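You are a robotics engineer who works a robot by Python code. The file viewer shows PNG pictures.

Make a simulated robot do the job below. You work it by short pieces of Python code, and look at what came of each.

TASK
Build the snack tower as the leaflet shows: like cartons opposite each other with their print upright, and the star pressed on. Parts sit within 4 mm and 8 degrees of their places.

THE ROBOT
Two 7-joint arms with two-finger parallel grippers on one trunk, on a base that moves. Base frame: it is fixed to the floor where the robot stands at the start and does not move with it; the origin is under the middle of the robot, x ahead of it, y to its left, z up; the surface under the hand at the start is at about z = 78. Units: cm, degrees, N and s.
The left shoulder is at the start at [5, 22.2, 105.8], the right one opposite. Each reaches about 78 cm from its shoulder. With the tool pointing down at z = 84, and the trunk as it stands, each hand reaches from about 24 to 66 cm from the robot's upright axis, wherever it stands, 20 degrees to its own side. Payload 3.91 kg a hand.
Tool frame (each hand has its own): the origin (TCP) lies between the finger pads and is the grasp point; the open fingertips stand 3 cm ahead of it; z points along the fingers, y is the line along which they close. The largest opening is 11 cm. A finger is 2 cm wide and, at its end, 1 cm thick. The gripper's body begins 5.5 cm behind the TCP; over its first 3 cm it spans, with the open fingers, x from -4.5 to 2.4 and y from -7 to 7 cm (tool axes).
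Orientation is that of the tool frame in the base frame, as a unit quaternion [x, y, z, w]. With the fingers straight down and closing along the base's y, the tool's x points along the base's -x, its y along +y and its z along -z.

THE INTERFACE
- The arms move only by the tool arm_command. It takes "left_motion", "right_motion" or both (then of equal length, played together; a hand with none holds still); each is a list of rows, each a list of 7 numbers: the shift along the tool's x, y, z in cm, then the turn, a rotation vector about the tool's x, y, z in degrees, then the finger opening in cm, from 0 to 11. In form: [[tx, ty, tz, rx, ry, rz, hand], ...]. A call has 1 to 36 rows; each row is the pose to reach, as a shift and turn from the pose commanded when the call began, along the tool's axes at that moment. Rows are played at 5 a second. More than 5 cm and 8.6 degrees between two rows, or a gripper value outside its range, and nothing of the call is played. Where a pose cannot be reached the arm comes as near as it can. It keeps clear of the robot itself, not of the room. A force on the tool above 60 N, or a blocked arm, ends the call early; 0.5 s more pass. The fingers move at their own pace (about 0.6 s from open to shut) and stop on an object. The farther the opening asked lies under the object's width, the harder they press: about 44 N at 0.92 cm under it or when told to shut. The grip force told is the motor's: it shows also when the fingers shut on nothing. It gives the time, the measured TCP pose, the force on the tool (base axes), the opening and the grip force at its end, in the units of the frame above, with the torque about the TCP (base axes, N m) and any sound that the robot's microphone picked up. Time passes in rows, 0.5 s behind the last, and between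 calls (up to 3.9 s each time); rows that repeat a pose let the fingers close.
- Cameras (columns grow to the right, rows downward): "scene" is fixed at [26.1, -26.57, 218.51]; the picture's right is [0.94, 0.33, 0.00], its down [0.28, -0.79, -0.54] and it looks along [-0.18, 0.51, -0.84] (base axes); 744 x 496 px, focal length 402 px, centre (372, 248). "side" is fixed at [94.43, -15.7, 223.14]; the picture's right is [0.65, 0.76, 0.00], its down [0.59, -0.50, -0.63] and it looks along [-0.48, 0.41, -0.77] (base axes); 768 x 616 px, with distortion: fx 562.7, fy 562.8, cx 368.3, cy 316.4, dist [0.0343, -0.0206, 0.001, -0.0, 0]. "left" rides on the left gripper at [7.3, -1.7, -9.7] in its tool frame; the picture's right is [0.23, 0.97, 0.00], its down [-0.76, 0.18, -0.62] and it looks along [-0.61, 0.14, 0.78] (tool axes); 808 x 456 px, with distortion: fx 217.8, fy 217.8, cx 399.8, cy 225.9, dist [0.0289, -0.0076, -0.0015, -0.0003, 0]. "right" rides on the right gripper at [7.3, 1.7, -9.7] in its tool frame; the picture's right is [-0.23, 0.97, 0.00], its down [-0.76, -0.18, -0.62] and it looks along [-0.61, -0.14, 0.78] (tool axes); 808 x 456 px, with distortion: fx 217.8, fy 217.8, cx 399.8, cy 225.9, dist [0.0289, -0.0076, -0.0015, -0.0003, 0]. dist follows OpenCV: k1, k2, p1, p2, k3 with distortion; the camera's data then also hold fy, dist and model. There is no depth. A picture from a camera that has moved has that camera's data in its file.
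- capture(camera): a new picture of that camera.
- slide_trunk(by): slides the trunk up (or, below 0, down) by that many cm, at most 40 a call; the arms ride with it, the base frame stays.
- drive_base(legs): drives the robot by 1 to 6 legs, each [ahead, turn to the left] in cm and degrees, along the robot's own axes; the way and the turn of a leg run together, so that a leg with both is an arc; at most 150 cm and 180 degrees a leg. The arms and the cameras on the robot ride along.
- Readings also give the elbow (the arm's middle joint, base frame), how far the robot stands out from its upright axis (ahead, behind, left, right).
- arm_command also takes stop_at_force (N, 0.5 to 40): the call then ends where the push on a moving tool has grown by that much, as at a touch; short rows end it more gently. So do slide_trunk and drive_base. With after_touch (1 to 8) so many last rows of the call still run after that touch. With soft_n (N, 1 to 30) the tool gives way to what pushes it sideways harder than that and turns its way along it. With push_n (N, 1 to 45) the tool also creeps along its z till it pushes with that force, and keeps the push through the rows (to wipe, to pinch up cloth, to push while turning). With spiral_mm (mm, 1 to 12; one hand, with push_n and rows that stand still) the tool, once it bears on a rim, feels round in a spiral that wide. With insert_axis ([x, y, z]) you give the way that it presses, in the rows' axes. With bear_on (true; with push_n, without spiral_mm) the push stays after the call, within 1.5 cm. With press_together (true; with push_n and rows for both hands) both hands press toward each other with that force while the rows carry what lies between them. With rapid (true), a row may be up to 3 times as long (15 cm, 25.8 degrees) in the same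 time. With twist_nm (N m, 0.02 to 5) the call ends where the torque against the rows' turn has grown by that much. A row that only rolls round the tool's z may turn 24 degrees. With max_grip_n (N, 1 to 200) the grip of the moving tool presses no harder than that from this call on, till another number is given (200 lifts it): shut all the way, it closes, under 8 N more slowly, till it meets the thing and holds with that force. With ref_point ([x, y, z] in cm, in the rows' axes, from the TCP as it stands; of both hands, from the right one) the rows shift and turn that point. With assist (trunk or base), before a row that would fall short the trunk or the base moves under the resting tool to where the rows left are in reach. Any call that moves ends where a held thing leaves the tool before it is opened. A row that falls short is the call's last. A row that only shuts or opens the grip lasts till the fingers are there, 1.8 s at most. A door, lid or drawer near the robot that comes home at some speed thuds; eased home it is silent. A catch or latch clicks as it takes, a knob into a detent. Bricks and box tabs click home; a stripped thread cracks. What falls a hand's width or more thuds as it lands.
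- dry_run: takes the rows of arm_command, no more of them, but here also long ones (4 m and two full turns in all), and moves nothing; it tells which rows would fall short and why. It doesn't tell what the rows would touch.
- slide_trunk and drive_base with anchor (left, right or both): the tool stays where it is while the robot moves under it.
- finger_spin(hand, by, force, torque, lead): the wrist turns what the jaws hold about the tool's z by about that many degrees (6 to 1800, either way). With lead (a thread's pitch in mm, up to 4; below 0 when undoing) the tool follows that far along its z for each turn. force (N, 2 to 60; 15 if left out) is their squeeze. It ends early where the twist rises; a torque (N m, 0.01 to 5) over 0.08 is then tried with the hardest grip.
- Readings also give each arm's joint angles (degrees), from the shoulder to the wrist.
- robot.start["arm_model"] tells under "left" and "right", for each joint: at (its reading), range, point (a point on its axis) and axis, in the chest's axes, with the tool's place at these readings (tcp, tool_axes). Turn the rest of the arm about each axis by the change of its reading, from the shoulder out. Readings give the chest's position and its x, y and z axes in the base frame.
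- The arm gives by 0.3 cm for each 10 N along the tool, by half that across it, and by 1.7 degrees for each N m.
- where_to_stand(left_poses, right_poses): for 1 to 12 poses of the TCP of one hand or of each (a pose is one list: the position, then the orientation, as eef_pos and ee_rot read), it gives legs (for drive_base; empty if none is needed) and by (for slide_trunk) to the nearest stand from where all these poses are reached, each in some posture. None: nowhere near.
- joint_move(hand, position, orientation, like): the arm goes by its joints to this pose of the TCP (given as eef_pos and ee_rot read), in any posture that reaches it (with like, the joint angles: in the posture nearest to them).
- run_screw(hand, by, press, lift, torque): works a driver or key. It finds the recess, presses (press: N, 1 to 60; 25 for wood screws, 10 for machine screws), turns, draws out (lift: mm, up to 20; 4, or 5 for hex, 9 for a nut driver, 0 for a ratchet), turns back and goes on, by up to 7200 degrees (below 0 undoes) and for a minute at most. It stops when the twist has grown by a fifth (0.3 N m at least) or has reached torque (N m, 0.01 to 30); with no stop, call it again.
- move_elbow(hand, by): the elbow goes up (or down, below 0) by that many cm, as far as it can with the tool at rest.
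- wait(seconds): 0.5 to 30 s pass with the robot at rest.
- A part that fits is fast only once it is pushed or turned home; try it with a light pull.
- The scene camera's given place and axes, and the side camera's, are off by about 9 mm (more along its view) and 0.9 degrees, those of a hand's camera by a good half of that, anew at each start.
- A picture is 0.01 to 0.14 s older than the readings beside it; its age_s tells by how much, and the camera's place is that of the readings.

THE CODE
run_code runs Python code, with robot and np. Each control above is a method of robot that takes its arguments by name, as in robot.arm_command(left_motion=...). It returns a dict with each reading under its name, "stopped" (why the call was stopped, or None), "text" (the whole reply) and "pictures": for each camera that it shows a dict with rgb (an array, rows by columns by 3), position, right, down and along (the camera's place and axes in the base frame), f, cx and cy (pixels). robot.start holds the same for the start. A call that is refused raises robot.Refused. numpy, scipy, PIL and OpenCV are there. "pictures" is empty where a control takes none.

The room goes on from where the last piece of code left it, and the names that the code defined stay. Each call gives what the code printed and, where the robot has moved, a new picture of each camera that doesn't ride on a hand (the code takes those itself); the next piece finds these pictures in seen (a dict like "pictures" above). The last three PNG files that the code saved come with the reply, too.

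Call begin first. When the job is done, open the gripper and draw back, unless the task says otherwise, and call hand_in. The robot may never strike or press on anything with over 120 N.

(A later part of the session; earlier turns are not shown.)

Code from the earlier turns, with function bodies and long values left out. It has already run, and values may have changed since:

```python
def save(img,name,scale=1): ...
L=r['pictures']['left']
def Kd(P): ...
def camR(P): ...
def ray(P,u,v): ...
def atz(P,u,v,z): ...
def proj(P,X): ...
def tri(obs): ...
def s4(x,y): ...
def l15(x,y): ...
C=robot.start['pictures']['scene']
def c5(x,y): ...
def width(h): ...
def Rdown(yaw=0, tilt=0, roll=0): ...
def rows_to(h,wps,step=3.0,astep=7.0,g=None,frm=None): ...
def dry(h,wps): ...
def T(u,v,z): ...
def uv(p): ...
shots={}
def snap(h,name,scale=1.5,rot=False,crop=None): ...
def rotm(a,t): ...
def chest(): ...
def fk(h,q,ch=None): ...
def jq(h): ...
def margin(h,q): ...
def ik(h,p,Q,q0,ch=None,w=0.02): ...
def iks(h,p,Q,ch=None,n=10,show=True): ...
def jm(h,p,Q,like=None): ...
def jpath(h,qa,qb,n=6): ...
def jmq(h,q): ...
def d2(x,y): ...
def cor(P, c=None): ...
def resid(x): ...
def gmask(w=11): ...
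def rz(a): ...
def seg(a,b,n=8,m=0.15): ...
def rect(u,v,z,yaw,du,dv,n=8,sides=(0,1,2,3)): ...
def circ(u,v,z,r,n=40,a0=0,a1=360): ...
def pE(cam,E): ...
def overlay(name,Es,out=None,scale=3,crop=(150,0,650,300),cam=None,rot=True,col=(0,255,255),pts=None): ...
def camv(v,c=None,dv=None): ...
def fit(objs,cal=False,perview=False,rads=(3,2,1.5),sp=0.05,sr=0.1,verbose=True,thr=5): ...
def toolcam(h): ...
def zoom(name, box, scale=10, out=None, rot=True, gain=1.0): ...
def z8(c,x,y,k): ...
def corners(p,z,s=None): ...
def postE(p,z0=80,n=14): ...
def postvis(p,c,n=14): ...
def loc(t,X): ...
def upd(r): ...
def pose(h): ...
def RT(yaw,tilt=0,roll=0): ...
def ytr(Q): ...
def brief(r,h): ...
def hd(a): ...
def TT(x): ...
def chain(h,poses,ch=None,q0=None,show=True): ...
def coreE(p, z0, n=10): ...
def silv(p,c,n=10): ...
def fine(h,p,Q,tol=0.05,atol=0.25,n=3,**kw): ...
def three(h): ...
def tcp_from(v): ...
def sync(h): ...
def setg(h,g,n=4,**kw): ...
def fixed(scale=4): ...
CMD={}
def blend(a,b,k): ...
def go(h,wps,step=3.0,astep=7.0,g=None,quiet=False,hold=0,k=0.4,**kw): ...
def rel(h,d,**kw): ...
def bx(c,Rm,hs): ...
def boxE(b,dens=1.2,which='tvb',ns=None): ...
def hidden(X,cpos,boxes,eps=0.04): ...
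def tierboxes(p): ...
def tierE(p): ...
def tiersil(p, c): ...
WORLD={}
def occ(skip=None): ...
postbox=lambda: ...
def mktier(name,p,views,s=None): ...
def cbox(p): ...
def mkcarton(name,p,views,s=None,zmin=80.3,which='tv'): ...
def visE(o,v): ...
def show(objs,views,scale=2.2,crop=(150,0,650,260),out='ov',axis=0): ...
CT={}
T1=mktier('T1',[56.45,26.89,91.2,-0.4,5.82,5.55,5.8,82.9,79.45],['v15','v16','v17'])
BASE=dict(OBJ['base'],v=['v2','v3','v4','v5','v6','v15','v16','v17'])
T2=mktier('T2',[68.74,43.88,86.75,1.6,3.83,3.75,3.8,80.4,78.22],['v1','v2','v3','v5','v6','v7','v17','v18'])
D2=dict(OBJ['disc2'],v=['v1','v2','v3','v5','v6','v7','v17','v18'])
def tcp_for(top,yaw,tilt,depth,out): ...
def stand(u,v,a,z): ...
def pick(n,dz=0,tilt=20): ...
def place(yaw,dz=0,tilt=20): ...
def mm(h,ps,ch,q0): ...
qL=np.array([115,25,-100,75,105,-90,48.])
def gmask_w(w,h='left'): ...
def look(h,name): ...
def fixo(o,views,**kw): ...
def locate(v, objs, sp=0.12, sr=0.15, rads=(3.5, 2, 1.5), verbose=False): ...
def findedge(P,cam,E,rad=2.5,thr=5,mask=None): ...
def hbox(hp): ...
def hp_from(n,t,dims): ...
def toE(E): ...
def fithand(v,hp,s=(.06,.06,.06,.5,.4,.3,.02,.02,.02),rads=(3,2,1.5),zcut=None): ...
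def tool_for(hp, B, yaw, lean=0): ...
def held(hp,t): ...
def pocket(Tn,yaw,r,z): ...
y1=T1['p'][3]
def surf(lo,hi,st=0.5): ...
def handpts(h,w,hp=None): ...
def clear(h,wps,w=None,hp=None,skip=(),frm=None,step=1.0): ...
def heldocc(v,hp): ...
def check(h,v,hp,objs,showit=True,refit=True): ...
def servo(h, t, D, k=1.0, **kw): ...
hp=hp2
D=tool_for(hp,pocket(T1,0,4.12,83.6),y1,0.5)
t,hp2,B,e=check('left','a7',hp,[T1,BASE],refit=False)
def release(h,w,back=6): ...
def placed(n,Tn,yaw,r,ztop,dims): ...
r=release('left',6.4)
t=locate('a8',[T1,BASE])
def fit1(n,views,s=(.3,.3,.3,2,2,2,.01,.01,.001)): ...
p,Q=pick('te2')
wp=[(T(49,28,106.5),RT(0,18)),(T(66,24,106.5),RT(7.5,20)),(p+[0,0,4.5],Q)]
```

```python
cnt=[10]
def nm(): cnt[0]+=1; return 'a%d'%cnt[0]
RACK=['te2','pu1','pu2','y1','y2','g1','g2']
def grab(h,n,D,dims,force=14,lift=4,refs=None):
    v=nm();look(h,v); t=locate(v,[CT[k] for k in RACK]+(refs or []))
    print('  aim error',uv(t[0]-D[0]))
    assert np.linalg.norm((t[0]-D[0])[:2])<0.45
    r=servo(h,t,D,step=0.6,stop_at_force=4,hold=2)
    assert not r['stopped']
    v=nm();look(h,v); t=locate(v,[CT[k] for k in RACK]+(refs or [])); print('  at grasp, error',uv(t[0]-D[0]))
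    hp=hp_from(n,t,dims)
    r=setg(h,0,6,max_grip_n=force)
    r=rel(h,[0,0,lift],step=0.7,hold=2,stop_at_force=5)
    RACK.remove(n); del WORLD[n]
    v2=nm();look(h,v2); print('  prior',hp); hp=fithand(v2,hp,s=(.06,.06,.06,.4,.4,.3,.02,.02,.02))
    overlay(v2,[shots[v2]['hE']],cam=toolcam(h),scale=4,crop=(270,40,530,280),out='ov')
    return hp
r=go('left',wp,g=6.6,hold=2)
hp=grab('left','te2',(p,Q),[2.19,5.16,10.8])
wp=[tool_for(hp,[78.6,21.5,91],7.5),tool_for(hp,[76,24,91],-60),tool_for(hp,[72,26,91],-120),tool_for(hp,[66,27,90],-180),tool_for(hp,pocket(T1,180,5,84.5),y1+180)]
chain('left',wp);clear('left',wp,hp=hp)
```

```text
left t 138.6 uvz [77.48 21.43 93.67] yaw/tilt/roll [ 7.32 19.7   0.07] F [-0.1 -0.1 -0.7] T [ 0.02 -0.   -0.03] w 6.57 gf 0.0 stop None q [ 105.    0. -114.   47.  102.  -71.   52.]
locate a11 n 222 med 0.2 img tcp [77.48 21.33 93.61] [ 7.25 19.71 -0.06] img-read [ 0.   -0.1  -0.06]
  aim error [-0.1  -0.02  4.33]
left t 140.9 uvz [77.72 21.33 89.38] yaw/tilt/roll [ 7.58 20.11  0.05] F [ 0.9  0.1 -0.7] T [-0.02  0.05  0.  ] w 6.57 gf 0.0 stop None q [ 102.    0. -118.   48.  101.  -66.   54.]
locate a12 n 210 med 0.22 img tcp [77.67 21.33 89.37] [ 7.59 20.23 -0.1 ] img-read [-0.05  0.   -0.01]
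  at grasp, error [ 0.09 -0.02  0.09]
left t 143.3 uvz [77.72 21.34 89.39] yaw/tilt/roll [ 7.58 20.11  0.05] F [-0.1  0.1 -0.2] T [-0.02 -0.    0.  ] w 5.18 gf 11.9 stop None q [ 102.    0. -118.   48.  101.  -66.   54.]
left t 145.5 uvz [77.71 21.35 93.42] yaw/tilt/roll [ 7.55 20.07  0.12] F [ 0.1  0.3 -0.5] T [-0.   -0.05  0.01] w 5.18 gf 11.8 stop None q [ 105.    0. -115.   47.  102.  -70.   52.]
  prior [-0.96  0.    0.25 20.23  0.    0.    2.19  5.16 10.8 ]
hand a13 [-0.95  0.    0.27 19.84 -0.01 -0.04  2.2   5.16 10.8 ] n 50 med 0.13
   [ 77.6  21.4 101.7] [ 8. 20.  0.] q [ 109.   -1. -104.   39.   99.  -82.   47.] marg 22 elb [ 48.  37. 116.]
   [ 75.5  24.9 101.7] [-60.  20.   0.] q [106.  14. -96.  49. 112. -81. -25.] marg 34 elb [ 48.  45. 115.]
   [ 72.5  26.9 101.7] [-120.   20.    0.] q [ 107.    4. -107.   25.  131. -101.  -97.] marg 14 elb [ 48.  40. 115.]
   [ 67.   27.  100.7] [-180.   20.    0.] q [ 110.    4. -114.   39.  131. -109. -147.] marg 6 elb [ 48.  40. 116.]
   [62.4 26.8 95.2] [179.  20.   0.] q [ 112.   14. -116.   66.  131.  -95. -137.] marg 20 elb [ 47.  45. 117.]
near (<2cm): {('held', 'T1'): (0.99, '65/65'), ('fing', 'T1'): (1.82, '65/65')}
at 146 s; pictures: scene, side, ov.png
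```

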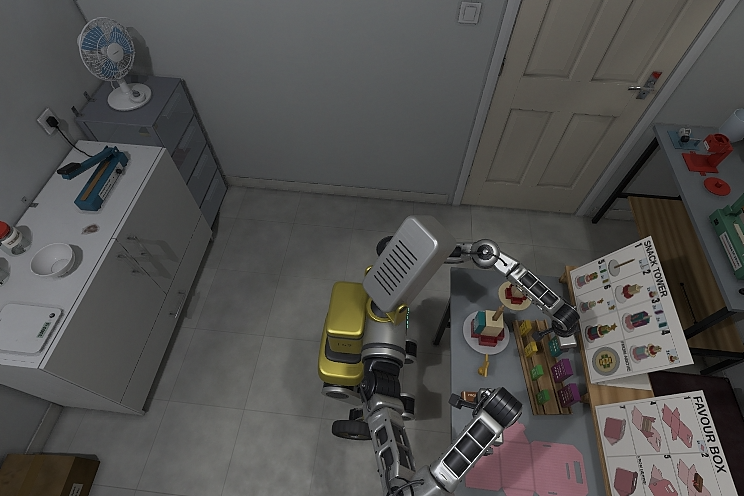

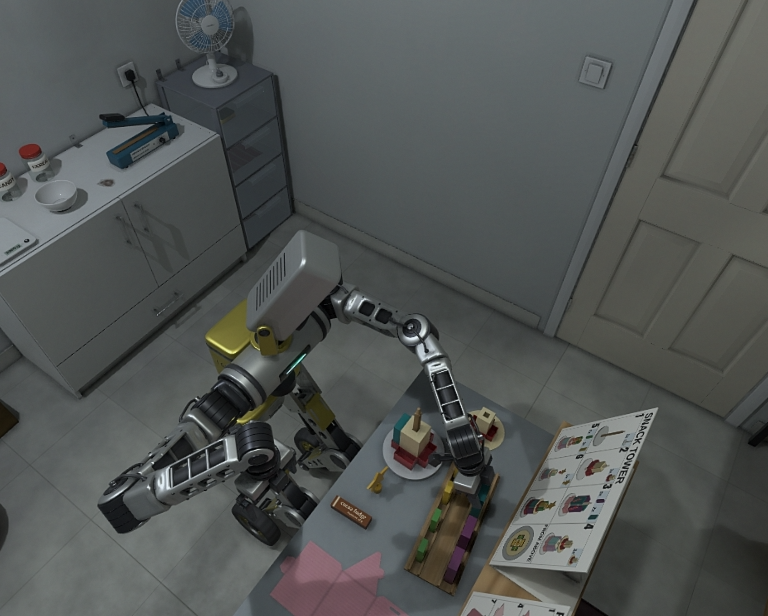

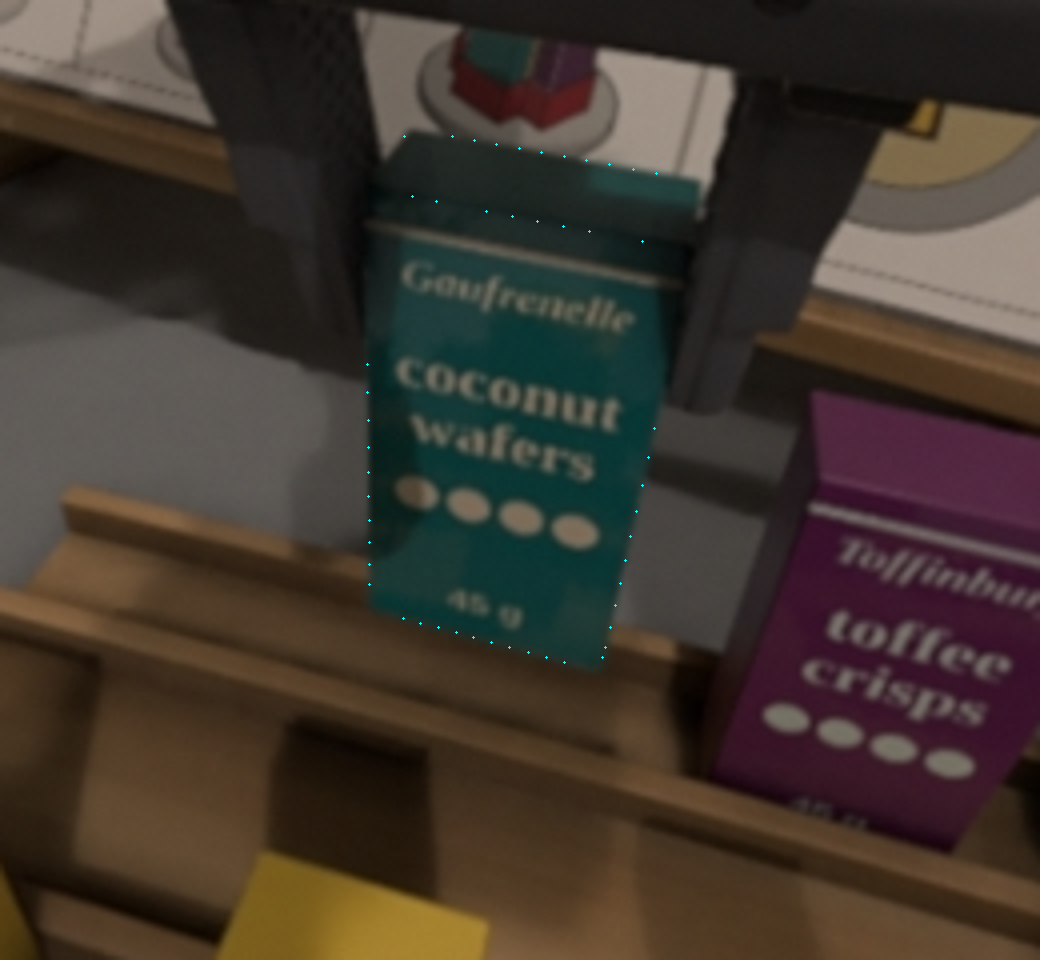

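```python
def goc(h,wps,hp=None,minc=0.8,w=None,skip=(),**kw):
    # each leg as its own call, after a clearance and reach test
    b=clear(h,wps,hp=hp,w=w,skip=skip); assert all(v[0]>=minc for v in b.values()),'too near'
    for i,x in enumerate(wps):
        d=robot.dry_run(**{h+'_motion':rows_to(h,[x],5,8,frm=CMD.get(h))})['text']
        assert 'every row' in d,d
        r=go(h,[x],quiet=(i<len(wps)-1),hold=2 if i==len(wps)-1 else 0,**kw)
        assert not r['stopped'] and 'out of reach' not in r['text']
    return r
wp=[tool_for(hp,[78.6,21.5,89.5],7.5),tool_for(hp,[72,26,89.5],-50),tool_for(hp,[66.5,28,89],-115),tool_for(hp,[64,27,88],-180),tool_for(hp,pocket(T1,180,5,84.5),y1+180)]
r=goc('left',wp,hp=hp,step=2)
t,hp2,B,e=check('left',nm(),hp,[T1,BASE]); print(pocket(T1,180,5,84.5))
```

```text
near (<2cm): {('held', 'T1'): (0.99, '61/61'), ('fing', 'T1'): (1.82, '61/61')}
left t 154.9 uvz [62.49 26.8  95.27] yaw/tilt/roll [179.53  19.91  -0.33] F [-1.6 -0.2 -0.8] T [-0.01 -0.03 -0.01] w 5.18 gf 11.9 stop None q [  99.   17.  -93.   65.  113. -107. -130.]
locate a14 n 71 med 0.15 img tcp [62.29 26.79 95.18] [179.46  19.94  -0.29] img-read [-0.2  -0.01 -0.09]
hand a14 [-0.96 -0.    0.23 19.98 -0.2   0.03  2.2   5.16 10.8 ] n 50 med 0.21
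  held bottom [61.31 26.89 84.5 ] yaw/lean/roll [179.39  -0.04  -0.48]
[61.44 26.86 84.5 ]
at 155 s; pictures: scene, side, ov.png
```

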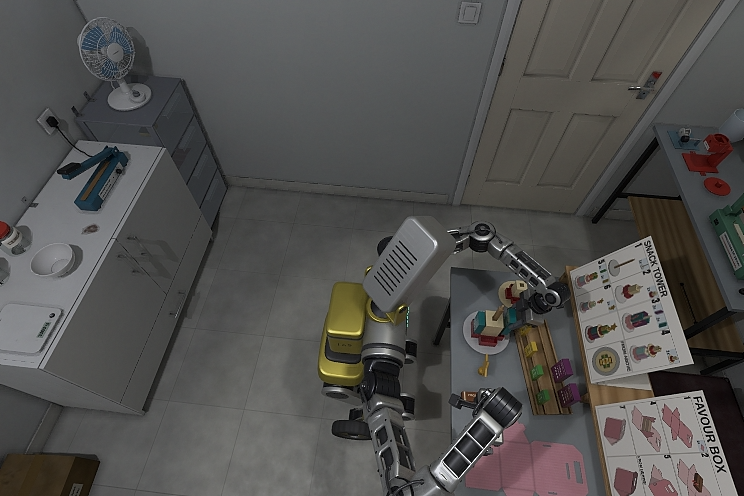

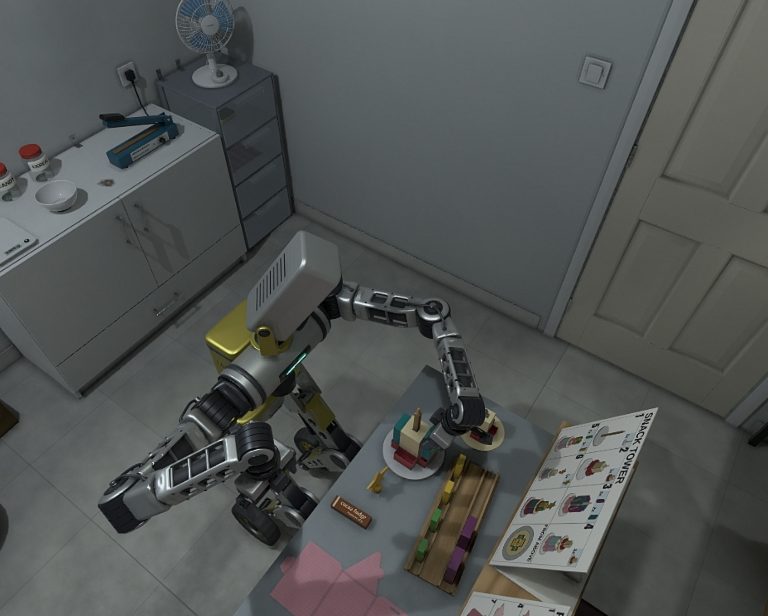

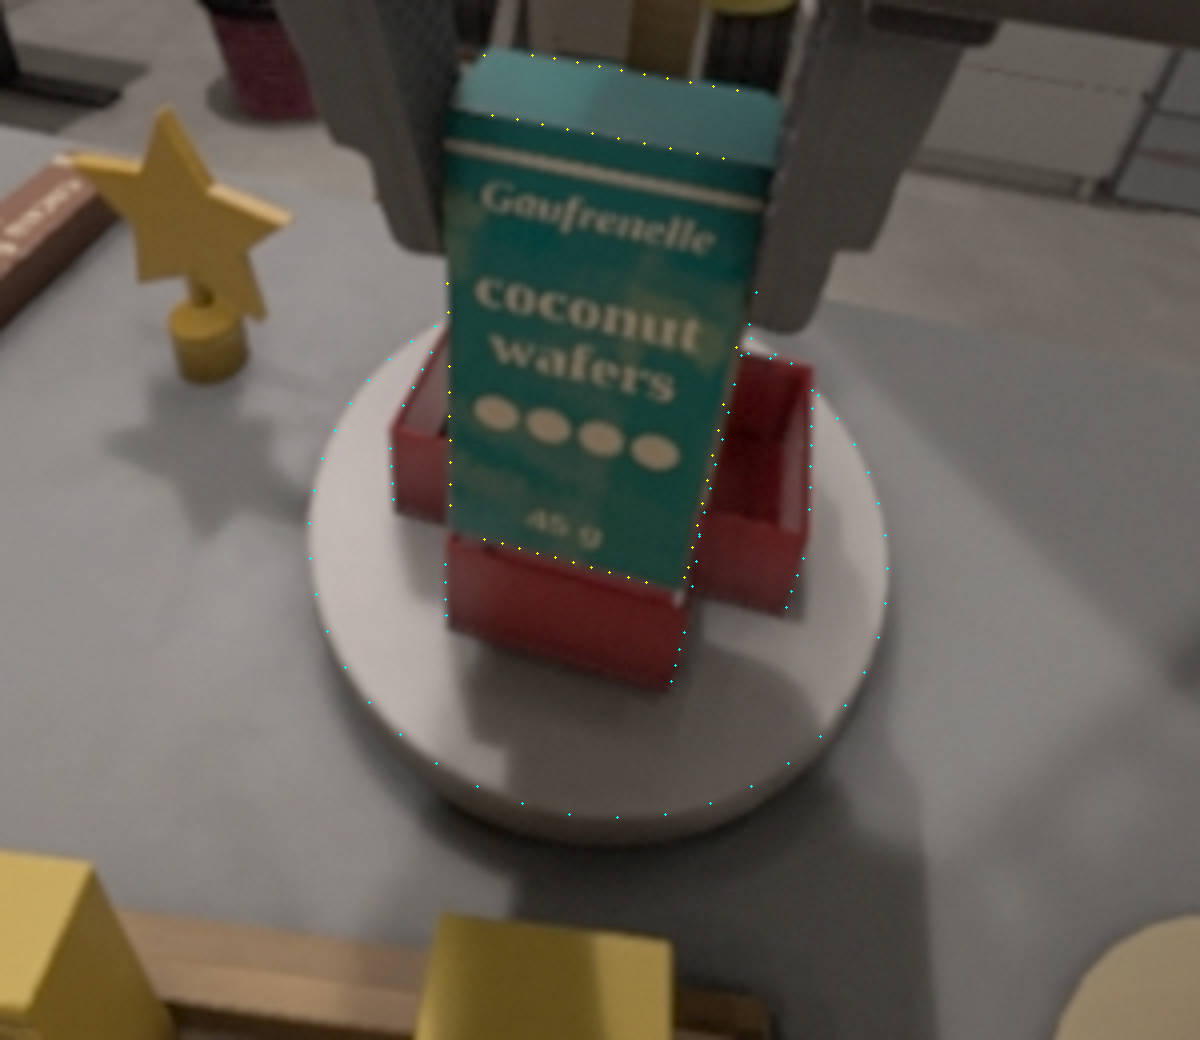

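```python
def insert(h,hp,t,Tn,yaw,rr,refs,floor):
    yw=Tn['p'][3]+yaw; zr=Tn['p'][7]
    for i in range(4):
        tgt=pocket(Tn,yaw,rr,zr+0.55)
        D=tool_for(hp,tgt,yw,0.5)
        r=servo(h,t,D,step=0.25,hold=3,stop_at_force=3) if i==0 else servo(h,t,blend(t,D,0.8),step=0.25,hold=3,stop_at_force=3)
        t,hp2,B,e=check(h,nm(),hp,refs); d=(B-tgt)@rz(yw); print('  off (in,left,up)',d)
        if abs(d[0])<0.075 and abs(d[1])<0.075 and abs((e[0]-yw+180)%360-180)<1 and not r['stopped']: break
    else: print('not centred'); return None
    r=rel(h,[0,0,-1.3],step=0.1,stop_at_force=3,k=0,hold=1)
    if not r['stopped']:
        r=rel(h,[0,0,-(zr+0.55-1.3-floor+0.45)],step=0.13,stop_at_force=4,k=0,hold=2)
    t,hp2,B,e=check(h,nm(),hp,refs,refit=False)
    return B
B=insert('left',hp,t,T1,180,4.12,[T1,BASE],79.75)
```

```text
left t 156.7 uvz [61.75 26.92 94.37] yaw/tilt/roll [179.04  20.43  -0.02] F [ 1.2  0.1 -1.3] T [ 0.02 -0.01 -0.01] w 5.18 gf 12.0 stop None q [  98.   18.  -93.   68.  113. -106. -129.]
locate a15 n 67 med 0.19 img tcp [61.57 26.87 94.3 ] [178.95  20.47   0.01] img-read [-0.18 -0.05 -0.07]
hand a15 [-0.96 -0.01  0.24 20.21 -0.02  0.    2.2   5.16 10.8 ] n 47 med 0.16
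  held bottom [60.53 26.9  83.62] yaw/lean/roll [178.96   0.27  -0.  ]
  off (in,left,up) [ 0.03 -0.02  0.03]
left t 160.0 uvz [61.83 26.86 93.09] yaw/tilt/roll [178.97  20.46   0.08] F [-0.1  0.1 -0.3] T [-0.   -0.02 -0.01] w 5.18 gf 11.6 stop None q [  97.   18.  -93.   68.  112. -105. -130.]
left t 165.1 uvz [61.78 26.86 90.54] yaw/tilt/roll [178.98  20.37   0.06] F [0.1 0.2 1.2] T [ 0.02 -0.01 -0.01] w 5.18 gf 11.6 stop stopped in row 23 (left hand): the force on the tool changed by as much as was asked; the commanded pose now lies on the row's line, as far along as the tool got q [  94.   19.  -95.   69.  111. -102. -130.]
    ["stopped in row 23 (left hand): the force on the tool changed by as much as was asked; the commanded pose now lies on the row's line, as far along as the tool got"]
locate a16 n 73 med 0.2 img tcp [61.6  26.89 90.46] [178.99  20.47   0.07] img-read [-0.18  0.03 -0.08]
  held bottom [60.5  26.89 79.74] yaw/lean/roll [178.97   0.63   0.06]
at 165 s; pictures: scene, side, ov.png
```

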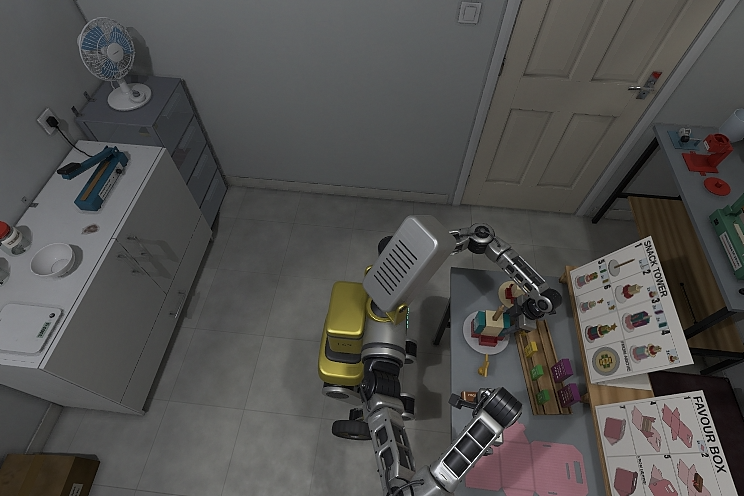

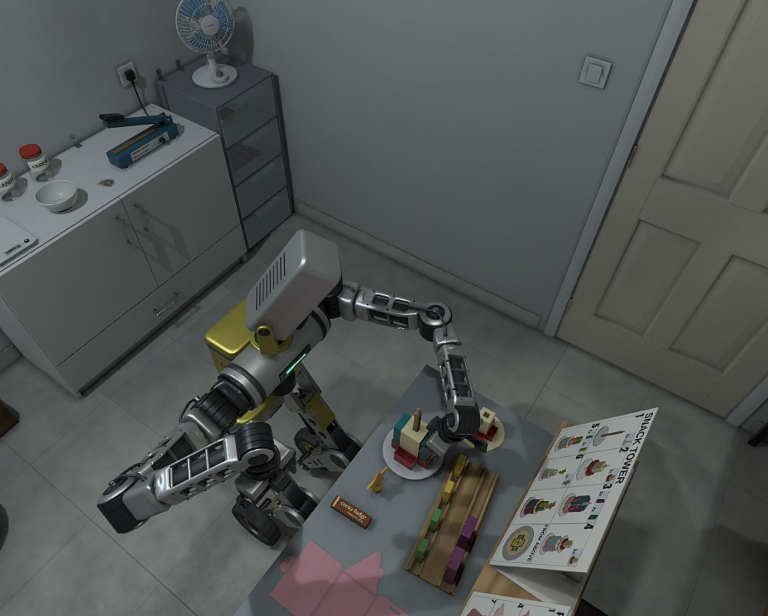

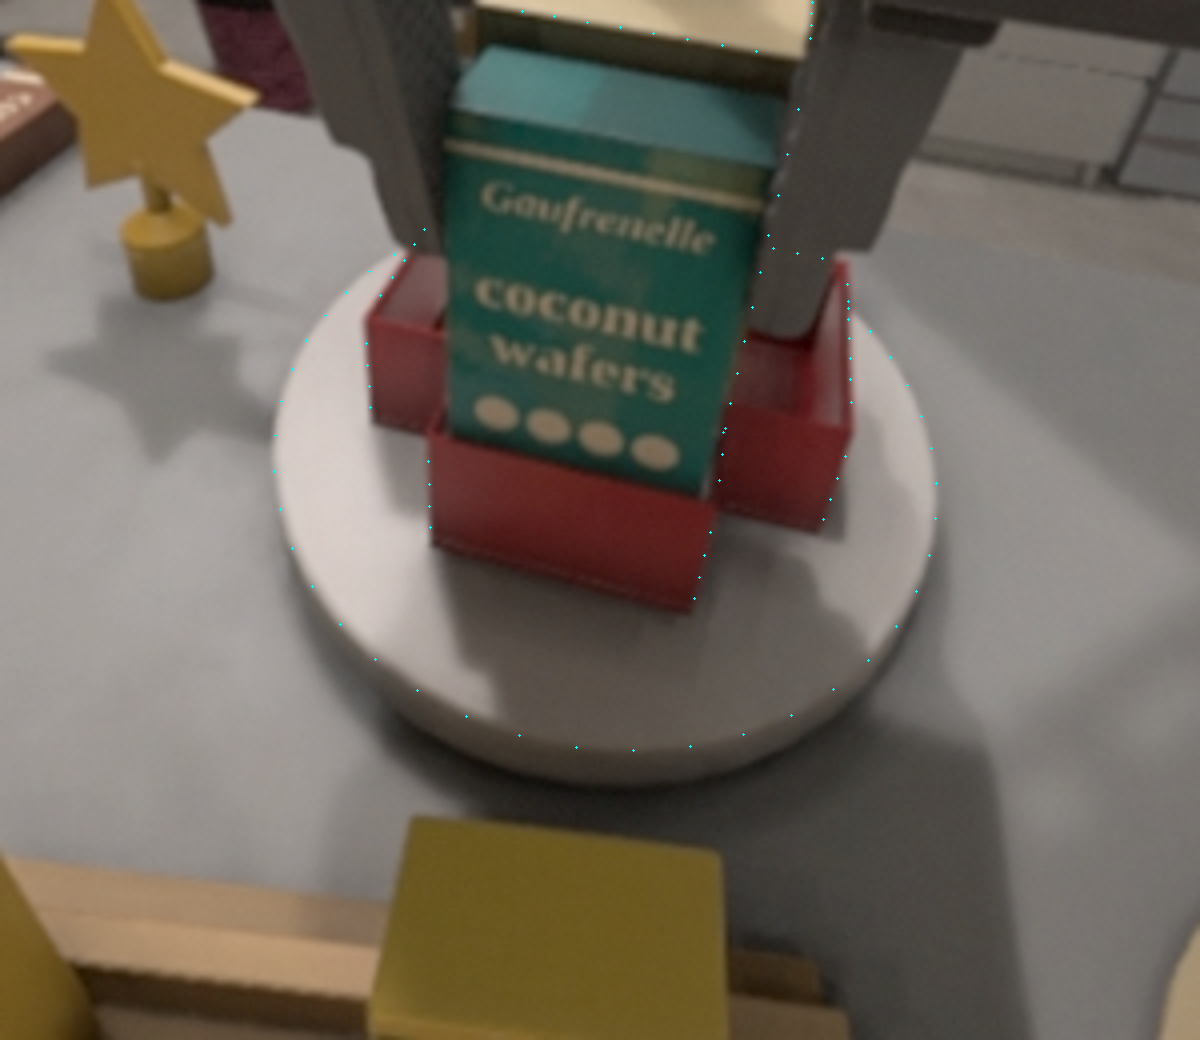

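```python
r=release('left',6.4)
placed('te2',T1,180,4.13,90.6,[2.2,5.17,10.8])
v=nm();P=look('left',v); t=locate(v,[T1,BASE]); fit1('te2',[v])
overlay(v,[visE(o,v) for o in[T1,CT['te2']]],cam=camv(v),scale=2.5,crop=(100,0,700,300),out='ov')
for z in(8,12,16): print(z,[uv(atz(camv('v5'),*d2(*p),z)).round(0) for p in[(1012,610),(1170,660),(1165,630)]])
print('foot',uv(atz(C,436,343,2)),uv(atz(L,*l15(660,128),2)))
ch=chest()
for tl in(20,26,32):
    print(tl,mm('left',[pick('pu1',0,tl),pick('pu1',5,tl),pick('pu1',10,tl)],ch,qL))
qR=np.array([132,18,-116,82,-49,88,-126.])
for tl in(20,26,32):
  for n in['pu1','pu2']:
    print(tl,n); chain('right',[pick(n,0,tl),pick(n,5,tl),pick(n,10,tl)],q0=qR)
```

```text
left t 166.2 uvz [61.78 26.86 90.54] yaw/tilt/roll [179.02  20.37   0.04] F [ 0.7 -0.4 -0.5] T [0. 0. 0.] w 6.37 gf 0.2 stop None q [  94.   19.  -95.   69.  111. -102. -130.]
left t 169.0 uvz [63.96 26.84 96.14] yaw/tilt/roll [178.97  20.39   0.04] F [-0.2  0.4  0.6] T [ 0.04 -0.02  0.02] w 6.37 gf 0.0 stop None q [  99.   14.  -92.   58.  112. -110. -134.]
locate a17 n 110 med 0.17 img tcp [63.8  26.92 96.11] [178.99  20.5    0.07] img-read [-0.16  0.08 -0.03]
te2 [ 61.05  27.02  90.94 179.14   1.01   0.04   2.2    5.17  10.8 ] +- [0.06 0.02 0.05 0.72 0.56 0.3  0.01 0.01 0.  ] {'a17': (34, 0.11)}
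8 [array([18., 36.,  8.]), array([-4., 36.,  8.]), array([-4., 33.,  8.])]
12 [array([20., 36., 12.]), array([-2., 37., 12.]), array([-2., 33., 12.])]
16 [array([21., 37., 16.]), array([ 0., 37., 16.]), array([ 0., 34., 16.])]
foot [46.86 47.61  2.  ] [49.  50.5  2. ]
20 [np.float64(-0.3), np.float64(-0.5), np.float64(-1.1)]
26 [10, 10, 7]
32 [15, 15, 13]
20 pu1
   [78.6 13.5 89.4] [ 8. 20.  0.] q [  97.    4. -106.   48.  -86.   67. -143.] marg 27 elb [ 49.  -5. 110.]
   [78.6 13.5 94.4] [ 8. 20.  0.] q [  99.    4.  -97.   46.  -91.   75. -144.] marg 27 elb [ 49.  -5. 111.]
   [78.6 13.5 99.4] [ 8. 20.  0.] q [ 102.    3.  -94.   42.  -90.   80. -147.] marg 25 elb [ 49.  -4. 113.]
20 pu2
   [79.6  5.6 89.4] [ 8. 20.  0.] q [  99.   14. -111.   53.  -82.   64. -149.] marg 23 elb [ 49. -10. 111.]
   [79.6  5.6 94.4] [ 8. 20.  0.] q [ 101.   15. -101.   52.  -86.   72. -150.] marg 22 elb [ 49. -11. 112.]
   [79.6  5.6 99.4] [ 8. 20.  0.] q [ 103.   14.  -95.   48.  -88.   79. -153.] marg 19 elb [ 48. -10. 113.]
26 pu1
   [78.3 13.4 89.2] [ 8. 26.  0.] q [ 100.    8. -112.   58.  -89.   59. -134.] marg 31 elb [ 49.  -7. 111.]
   [78.3 13.4 94.2] [ 8. 26.  0.] q [ 101.    9. -103.   57.  -92.   67. -136.] marg 32 elb [ 49.  -7. 112.]
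   [78.3 13.4 99.2] [ 8. 26.  0.] q [ 104.    8.  -97.   54.  -92.   74. -140.] marg 31 elb [ 49.  -7. 114.]
26 pu2
   [79.3  5.5 89.3] [ 8. 26.  0.] q [ 101.   19. -113.   63.  -88.   57. -141.] marg 31 elb [ 48. -12. 112.]
   [79.3  5.5 94.3] [ 8. 26.  0.] q [ 104.   19. -108.   62.  -88.   64. -143.] marg 29 elb [ 48. -13. 113.]
   [79.3  5.5 99.3] [ 8. 26.  0.] q [ 106.   19. -102.   59.  -88.   71. -146.] marg 26 elb [ 48. -12. 115.]
32 pu1
   [78.  13.4 89.1] [ 8. 32. -0.] q [ 101.   11. -113.   67.  -98.   55. -125.] marg 34 elb [ 49.  -9. 112.]
   [78.  13.4 94.1] [ 8. 32. -0.] q [ 105.   12. -109.   66.  -95.   60. -128.] marg 35 elb [ 49.  -9. 114.]
   [78.  13.4 99.1] [ 8. 32. -0.] q [ 108.   12. -105.   64.  -93.   65. -132.] marg 35 elb [ 48.  -9. 115.]
32 pu2
   [79.   5.5 89.1] [ 8. 32. -0.] q [ 101.   22. -113.   71.  -98.   52. -132.] marg 34 elb [ 48. -14. 112.]
   [79.   5.5 94.1] [ 8. 32. -0.] q [ 105.   22. -110.   70.  -94.   57. -135.] marg 37 elb [ 47. -14. 114.]
   [79.   5.5 99.1] [ 8. 32. -0.] q [ 109.   22. -108.   68.  -90.   62. -139.] marg 33 elb [ 47. -14. 116.]
at 169 s; pictures: scene, side, ov.png
```

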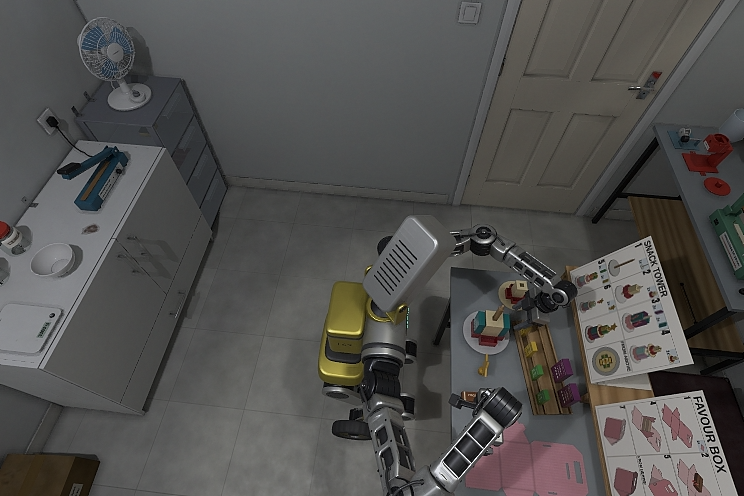

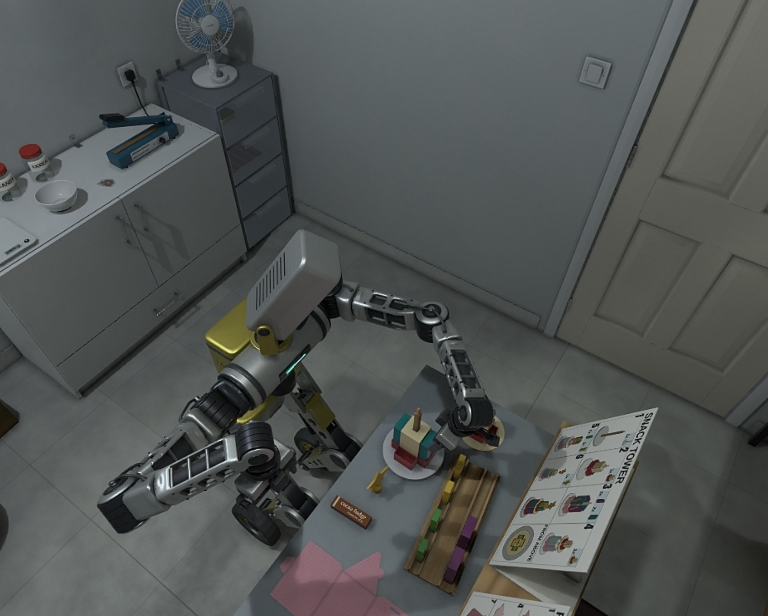

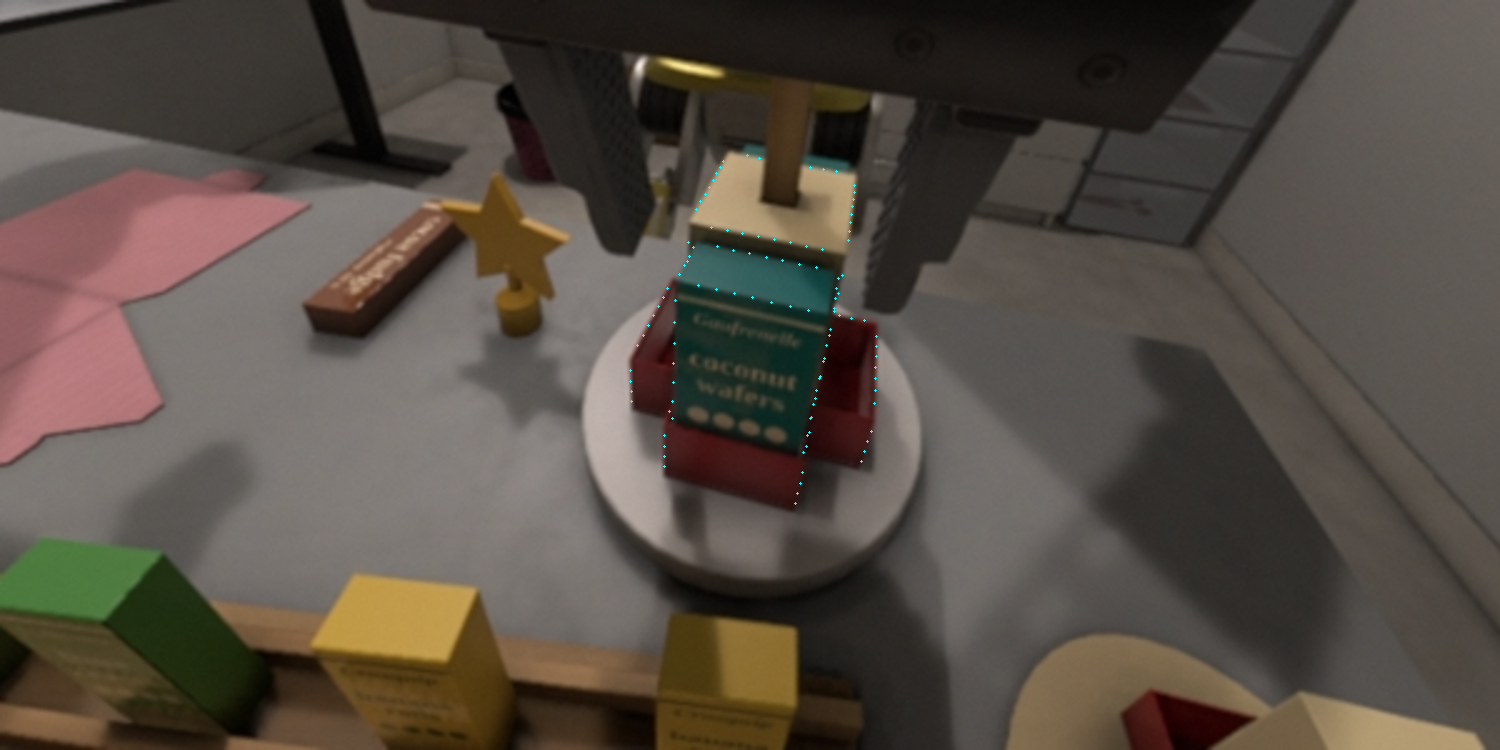

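```python
def segd(a,b,x):
    t=np.clip((x-a)@(b-a)/((b-a)@(b-a)),0,1); return np.linalg.norm(a+t*(b-a)-x)
TIP=T(56.45,26.9,102)
def chain2(h,poses,ch=None,q0=None):
    q=jq(h) if q0 is None else q0
    for p,Q in poses:
        q,e=ik(h,p,Q,q,ch); m=margin(h,q).min() if e<0.15 else -e; pts=fk(h,q,ch)[2]
        print('  ',uv(p).round(1),ytr(Q).round(0),'q',q.round(0),'marg',round(m,1),'elb',uv(pts[3]).round(0),'forearm-tip',round(segd(pts[3],pts[5],TIP),1))
for dz in(0,6):
    for tl in(24,30): chain2('left',[pick('pu1',0,tl),pick('pu1',8,tl)],ch=(ch[0]+[0,0,dz],ch[1]),q0=qL)
print('right to left pocket');chain2('right',[place(-90,0),place(-90,5),place(-90,9)],q0=np.array([110,5,-100,60,-80,90,-40.]))
print('right to right pocket');chain2('right',[pick('pu2',10),(T(68,12,100),RT(45,20)),place(90,9),place(90,0)],q0=np.array([110,5,-100,60,-80,90,-140.]))
print('flipped');chain2('right',[pick('pu2',0),pick('pu2',10),(T(68,12,100),RT(45,20)),place(90,9),place(90,0)],q0=np.array([110,5,-100,60,100,-90,40.]))
print(jq('right'))
```

```text
[78.4 13.4 89.3] [ 8. 24.  0.] q [ 91. -15. -96.  27.  78. -73.  52.] marg 8.0 elb [ 48.  30. 107.] forearm-tip 5.8
   [78.4 13.4 97.3] [ 8. 24.  0.] q [ 99. -18. -91.  20.  79. -80.  46.] marg 4.6 elb [ 47.  28. 111.] forearm-tip 10.9
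   [78.1 13.4 89.1] [ 8. 30.  0.] q [ 91.  -9. -96.  41.  69. -71.  63.] marg 13.7 elb [ 49.  33. 107.] forearm-tip 4.8
   [78.1 13.4 97.1] [ 8. 30.  0.] q [ 98. -10. -91.  38.  71. -78.  58.] marg 12.7 elb [ 48.  32. 111.] forearm-tip 9.9
   [78.4 13.4 89.3] [ 8. 24.  0.] q [ 85. -17. -97.  22.  75. -67.  52.] marg 5.9 elb [ 47.  29. 110.] forearm-tip 7.8
   [78.4 13.4 97.3] [ 8. 24.  0.] q [ 92. -15. -91.  27.  74. -76.  51.] marg 7.9 elb [ 48.  30. 114.] forearm-tip 12.5
   [78.1 13.4 89.1] [ 8. 30.  0.] q [ 84. -11. -97.  38.  64. -66.  64.] marg 12.3 elb [ 48.  32. 110.] forearm-tip 6.5
   [78.1 13.4 97.1] [ 8. 30.  0.] q [ 91.  -9. -91.  41.  66. -75.  61.] marg 13.8 elb [ 49.  33. 113.] forearm-tip 11.6
right to left pocket
   [56.5 32.2 90.2] [-91.  20.   0.] q [ 92. -23. -90.  52. -93. 108. -15.] marg -2.4 elb [ 46.   9. 108.] forearm-tip 7.2
   [56.5 32.2 95.2] [-91.  20.   0.] q [100. -23. -90.  51. -86. 110. -16.] marg -2.6 elb [ 46.   9. 111.] forearm-tip 11.4
   [56.5 32.2 99.2] [-91.  20.   0.] q [106. -23. -90.  49. -81. 111. -17.] marg -2.8 elb [ 45.   9. 114.] forearm-tip 14.8
right to right pocket
   [79.6  5.6 99.4] [ 8. 20.  0.] q [ 103.   14.  -96.   48.  -88.   79. -153.] marg 19.3 elb [ 48. -10. 113.] forearm-tip 31.3
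   [ 68.  12. 100.] [45. 20. -0.] q [ 101.   25.  -85.   83.  -86.   81. -166.] marg 5.8 elb [ 47. -16. 112.] forearm-tip 26.1
   [56.4 21.7 99.2] [89. 20.  0.] q [  90.   16.  -71.  105.  -90.   89. -172.] marg -5.9 elb [ 49. -11. 108.] forearm-tip 19.2
   [56.4 21.7 90.2] [89. 20.  0.] q [ 100.   18.  -99.  108.  -90.   62. -172.] marg -5.4 elb [ 48. -12. 112.] forearm-tip 13.2
flipped
   [79.6  5.6 89.4] [ 8. 20.  0.] q [  96.   15. -104.   53.   92.  -67.   32.] marg 38.4 elb [ 49. -11. 110.] forearm-tip 28.2
   [79.6  5.6 99.4] [ 8. 20.  0.] q [105.  13. -99.  48.  95. -78.  27.] marg 36.4 elb [ 48. -10. 114.] forearm-tip 31.3
   [ 68.  12. 100.] [45. 20. -0.] q [106.  25. -93.  83.  99. -76.  13.] marg 38.8 elb [ 47. -16. 115.] forearm-tip 26.1
   [56.4 21.7 99.2] [89. 20.  0.] q [102.  18. -86.  94. 106. -77. -12.] marg 37.7 elb [ 48. -12. 113.] forearm-tip 19.1
   [56.4 21.7 90.2] [89. 20.  0.] q [ 94.  19. -93.  97.  98. -69. -11.] marg 42.0 elb [ 49. -13. 109.] forearm-tip 13.2
[ 151.    63.9 -108.3  109.7  -51.5  115.2 -129.2]
at 169 s; pictures: none, as the robot has not moved
```

```python
for st in[(14.6,17.3,-15,106.7),(14.6,17.3,-25,106.7),(14.6,17.3,-25,113),(18,16,-20,113)]:
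    print(st); chain2('left',[pick('pu1',0,20),pick('pu1',9,20),place(-90,6),place(-90,0)],ch=stand(*st),q0=np.array([115,5,-115,55,100,-70,50.]))
```

```text
(14.6, 17.3, -15, 106.7)
   [78.6 13.5 89.4] [ 8. 20.  0.] q [ 101.   14. -112.   58.   91.  -71.   68.] marg 34.6 elb [ 54.  35. 112.] forearm-tip 9.1
   [78.6 13.5 98.4] [ 8. 20.  0.] q [ 109.   13. -109.   54.   96.  -80.   63.] marg 35.0 elb [ 53.  35. 116.] forearm-tip 14.1
   [56.5 32.2 96.2] [-91.  20.   0.] q [ 112.   76. -100.  121.  111.  -80.  -30.] marg 22.9 elb [ 41.  63. 110.] forearm-tip 16.8
   [56.5 32.2 90.2] [-91.  20.   0.] q [ 106.   77. -105.  123.  104.  -72.  -32.] marg 21.0 elb [ 41.  63. 109.] forearm-tip 13.2
(14.6, 17.3, -25, 106.7)
   [78.6 13.5 89.4] [ 8. 20.  0.] q [ 104.   32. -113.   74.   86.  -73.   76.] marg 34.5 elb [ 58.  37. 112.] forearm-tip 10.7
   [78.6 13.5 98.4] [ 8. 20.  0.] q [ 113.   30. -112.   71.   93.  -81.   71.] marg 34.3 elb [ 57.  37. 117.] forearm-tip 15.5
   [56.5 32.2 96.2] [-91.  20.   0.] q [114.  93. -97. 128. 110. -87. -28.] marg 15.9 elb [ 42.  62. 107.] forearm-tip 16.8
   [56.5 32.2 90.2] [-91.  20.   0.] q [ 108.   95. -104.  130.  102.  -77.  -31.] marg 13.8 elb [ 41.  63. 106.] forearm-tip 13.2
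(14.6, 17.3, -25, 113)
   [78.6 13.5 89.4] [ 8. 20.  0.] q [  96.   31. -113.   73.   81.  -68.   78.] marg 34.4 elb [ 58.  37. 115.] forearm-tip 12.4
   [78.6 13.5 98.4] [ 8. 20.  0.] q [ 105.   32. -108.   74.   85.  -78.   74.] marg 37.5 elb [ 58.  37. 119.] forearm-tip 17.3
   [56.5 32.2 96.2] [-91.  20.   0.] q [ 109.   95. -105.  130.  101.  -76.  -32.] marg 13.8 elb [ 41.  63. 112.] forearm-tip 16.8
   [56.5 32.2 90.2] [-91.  20.   0.] q [ 101.   94. -112.  129.   93.  -65.  -33.] marg 14.7 elb [ 41.  62. 112.] forearm-tip 13.2
(18, 16, -20, 113)
   [78.6 13.5 89.4] [ 8. 20.  0.] q [  97.   28. -113.   79.   79.  -69.   82.] marg 34.4 elb [ 60.  37. 116.] forearm-tip 13.2
   [78.6 13.5 98.4] [ 8. 20.  0.] q [ 105.   29. -108.   79.   85.  -78.   78.] marg 37.3 elb [ 59.  38. 119.] forearm-tip 18.0
   [56.5 32.2 96.2] [-91.  20.   0.] q [ 108.   93. -106.  134.  101.  -75.  -30.] marg 10.0 elb [ 41.  63. 113.] forearm-tip 16.8
   [56.5 32.2 90.2] [-91.  20.   0.] q [ 101.   92. -112.  133.   92.  -65.  -32.] marg 10.9 elb [ 41.  63. 112.] forearm-tip 13.2
at 169 s; pictures: none, as the robot has not moved
```

```python
wp=[(T(66,28,103),RT(-150,10)),(T(68,30,104),RT(-70,10)),(T(70,30,104),RT(15,18))]
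r=goc('left',wp)
r=upd(robot.slide_trunk(by=4)); CMD.clear(); brief(r,'left')
r=upd(robot.drive_base(legs=[[0,-15]])); CMD.clear(); brief(r,'left'); print(r['robot x, y, heading'],uv(chest()[0]))
v=nm();P=look('left',v); t=locate(v,[CT[k] for k in RACK]+[T2,D2],sp=0.5,sr=0.4,rads=(5,3,1.5))
overlay(v,[visE(o,v) for o in[CT[k] for k in RACK]+[T2,D2,T1,BASE,CT['te2']]],cam=camv(v),scale=2.5,crop=(100,0,700,300),out='ov');
```

```text
near (<2cm): {}
left t 176.6 uvz [ 69.89  30.01 103.97] yaw/tilt/roll [15.11 18.01 -0.14] F [ 0.1  0.2 -0.5] T [0.   0.01 0.03] w 6.37 gf 0.0 stop None q [ 122.   22. -111.   76.  104.  -82.   65.]
left t 177.7 uvz [ 69.99  30.06 107.88] yaw/tilt/roll [15.   17.88 -0.12] F [-0.6 -0.3  0.5] T [-0.   -0.02  0.01] w 6.37 gf 0.1 stop None q [ 122.   22. -112.   76.  105.  -81.   64.]
left t 179.3 uvz [ 71.41  15.63 107.95] yaw/tilt/roll [ 0.31 17.93 -0.11] F [0.2 0.7 0.6] T [ 0.03  0.01 -0.03] w 6.37 gf 0.0 stop None q [ 122.   21. -112.   76.  105.  -81.   64.]
[10.0, 20.23, -0.4] [ 14.67  17.35 110.7 ]
locate a18 n 380 med 0.13 img tcp [ 71.45  15.62 107.97] [ 0.36 17.95 -0.16] img-read [ 0.04 -0.01  0.02]
at 179 s; pictures: scene, side, ov.png
```

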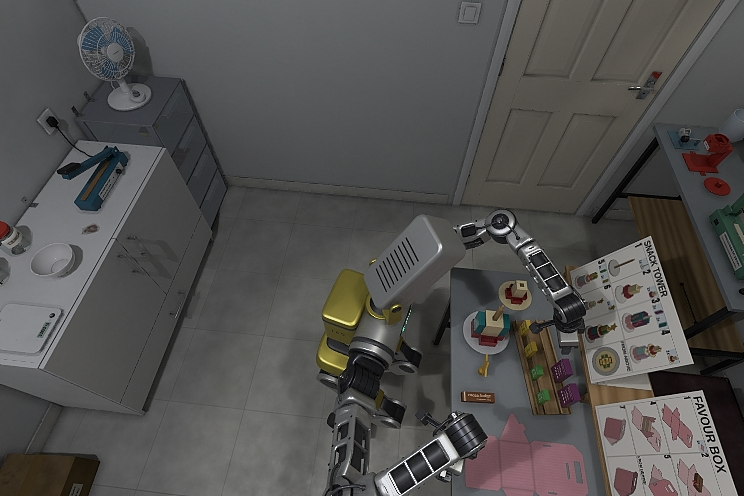

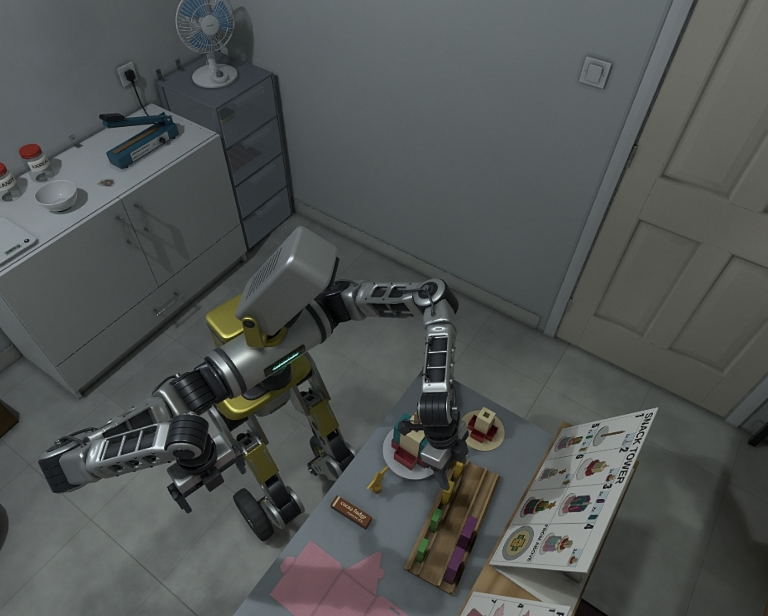

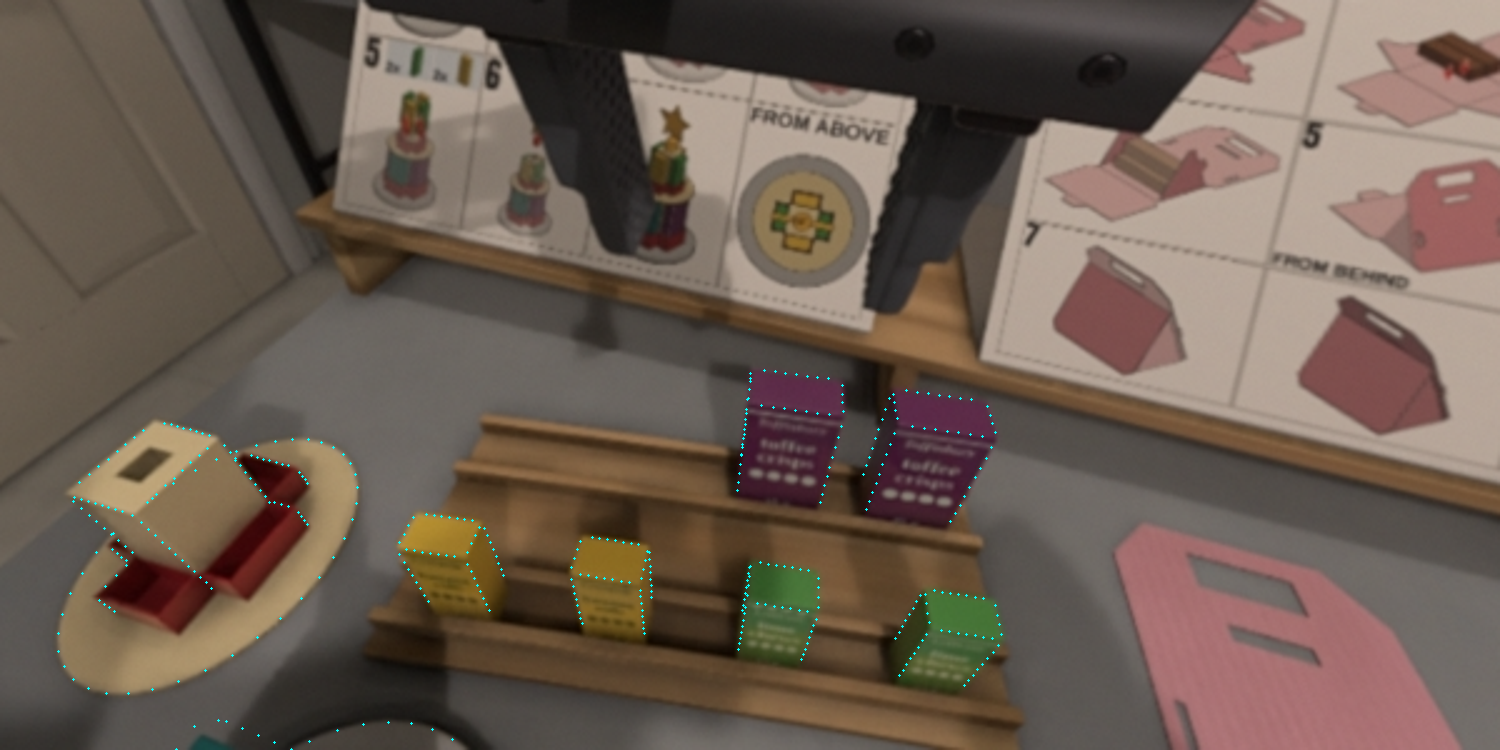

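```python
placed('te2',T1,180,4.13,90.6,[2.2,5.17,10.8])
def farm(h):
    pts=fk(h,jq(h))[2]; d=segd(pts[3],pts[5],TIP); print('  elbow',uv(pts[3]).round(0),'wrist',uv(pts[5]).round(0),'forearm-tip',round(d,1)); return d
for k in['pu1','pu2']: CT[k]['p'][2]=89.5
p,Q=pick('pu1')
r=goc('left',[(p+[0,0,4.5],Q)],g=6.6)
assert farm('left')>11.5
hp=grab('left','pu1',(p,Q),[2.19,5.16,10.8]); farm('left')
```

```text
near (<2cm): {('fing', 'pu1'): (1.3, '16/16'), ('fing', 'pu2'): (1.62, '16/16')}
left t 181.1 uvz [78.54 13.59 93.92] yaw/tilt/roll [ 7.12 19.99  0.23] F [ 0.2 -0.3 -0.2] T [-0.    0.02  0.03] w 6.6 gf 0.1 stop None q [ 104.   12. -117.   57.   96.  -69.   66.]
  elbow [ 54.  35. 117.] wrist [ 72.  13. 112.] forearm-tip 13.6
locate a19 n 211 med 0.24 img tcp [78.54 13.58 93.82] [ 7.1  20.01  0.09] img-read [-0.   -0.01 -0.1 ]
  aim error [-0.01  0.12  4.5 ]
left t 183.4 uvz [78.56 13.36 89.31] yaw/tilt/roll [ 7.64 20.05  0.19] F [-0.7 -0.4  0.5] T [-0.01  0.    0.  ] w 6.6 gf 0.0 stop None q [  99.   10. -119.   56.   94.  -65.   69.]
locate a20 n 203 med 0.28 img tcp [78.56 13.32 89.3 ] [ 7.64 19.99  0.08] img-read [ 0.   -0.04 -0.01]
  at grasp, error [ 0.01 -0.14 -0.02]
left t 185.8 uvz [78.59 13.33 89.39] yaw/tilt/roll [ 7.82 20.04 -0.2 ] F [ 0.3  0.8 -0.4] T [ 0.03  0.02 -0.01] w 5.15 gf 13.3 stop None q [  99.   10. -119.   56.   94.  -65.   69.]
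left t 188.0 uvz [78.57 13.32 93.46] yaw/tilt/roll [ 7.85 20.   -0.18] F [-0.   0.2 -1.1] T [ 0.02 -0.03  0.03] w 5.15 gf 13.3 stop None q [ 102.   11. -116.   56.   95.  -69.   67.]
  prior [-1.09  0.    0.19 19.99  0.    0.    2.19  5.16 10.8 ]
hand a21 [-1.17 -0.01  0.23 20.22  0.2  -0.    2.17  5.15 10.8 ] n 52 med 0.15
  elbow [ 54.  34. 117.] wrist [ 72.  12. 111.] forearm-tip 13.3
at 188 s; pictures: scene, side, ov.png
```

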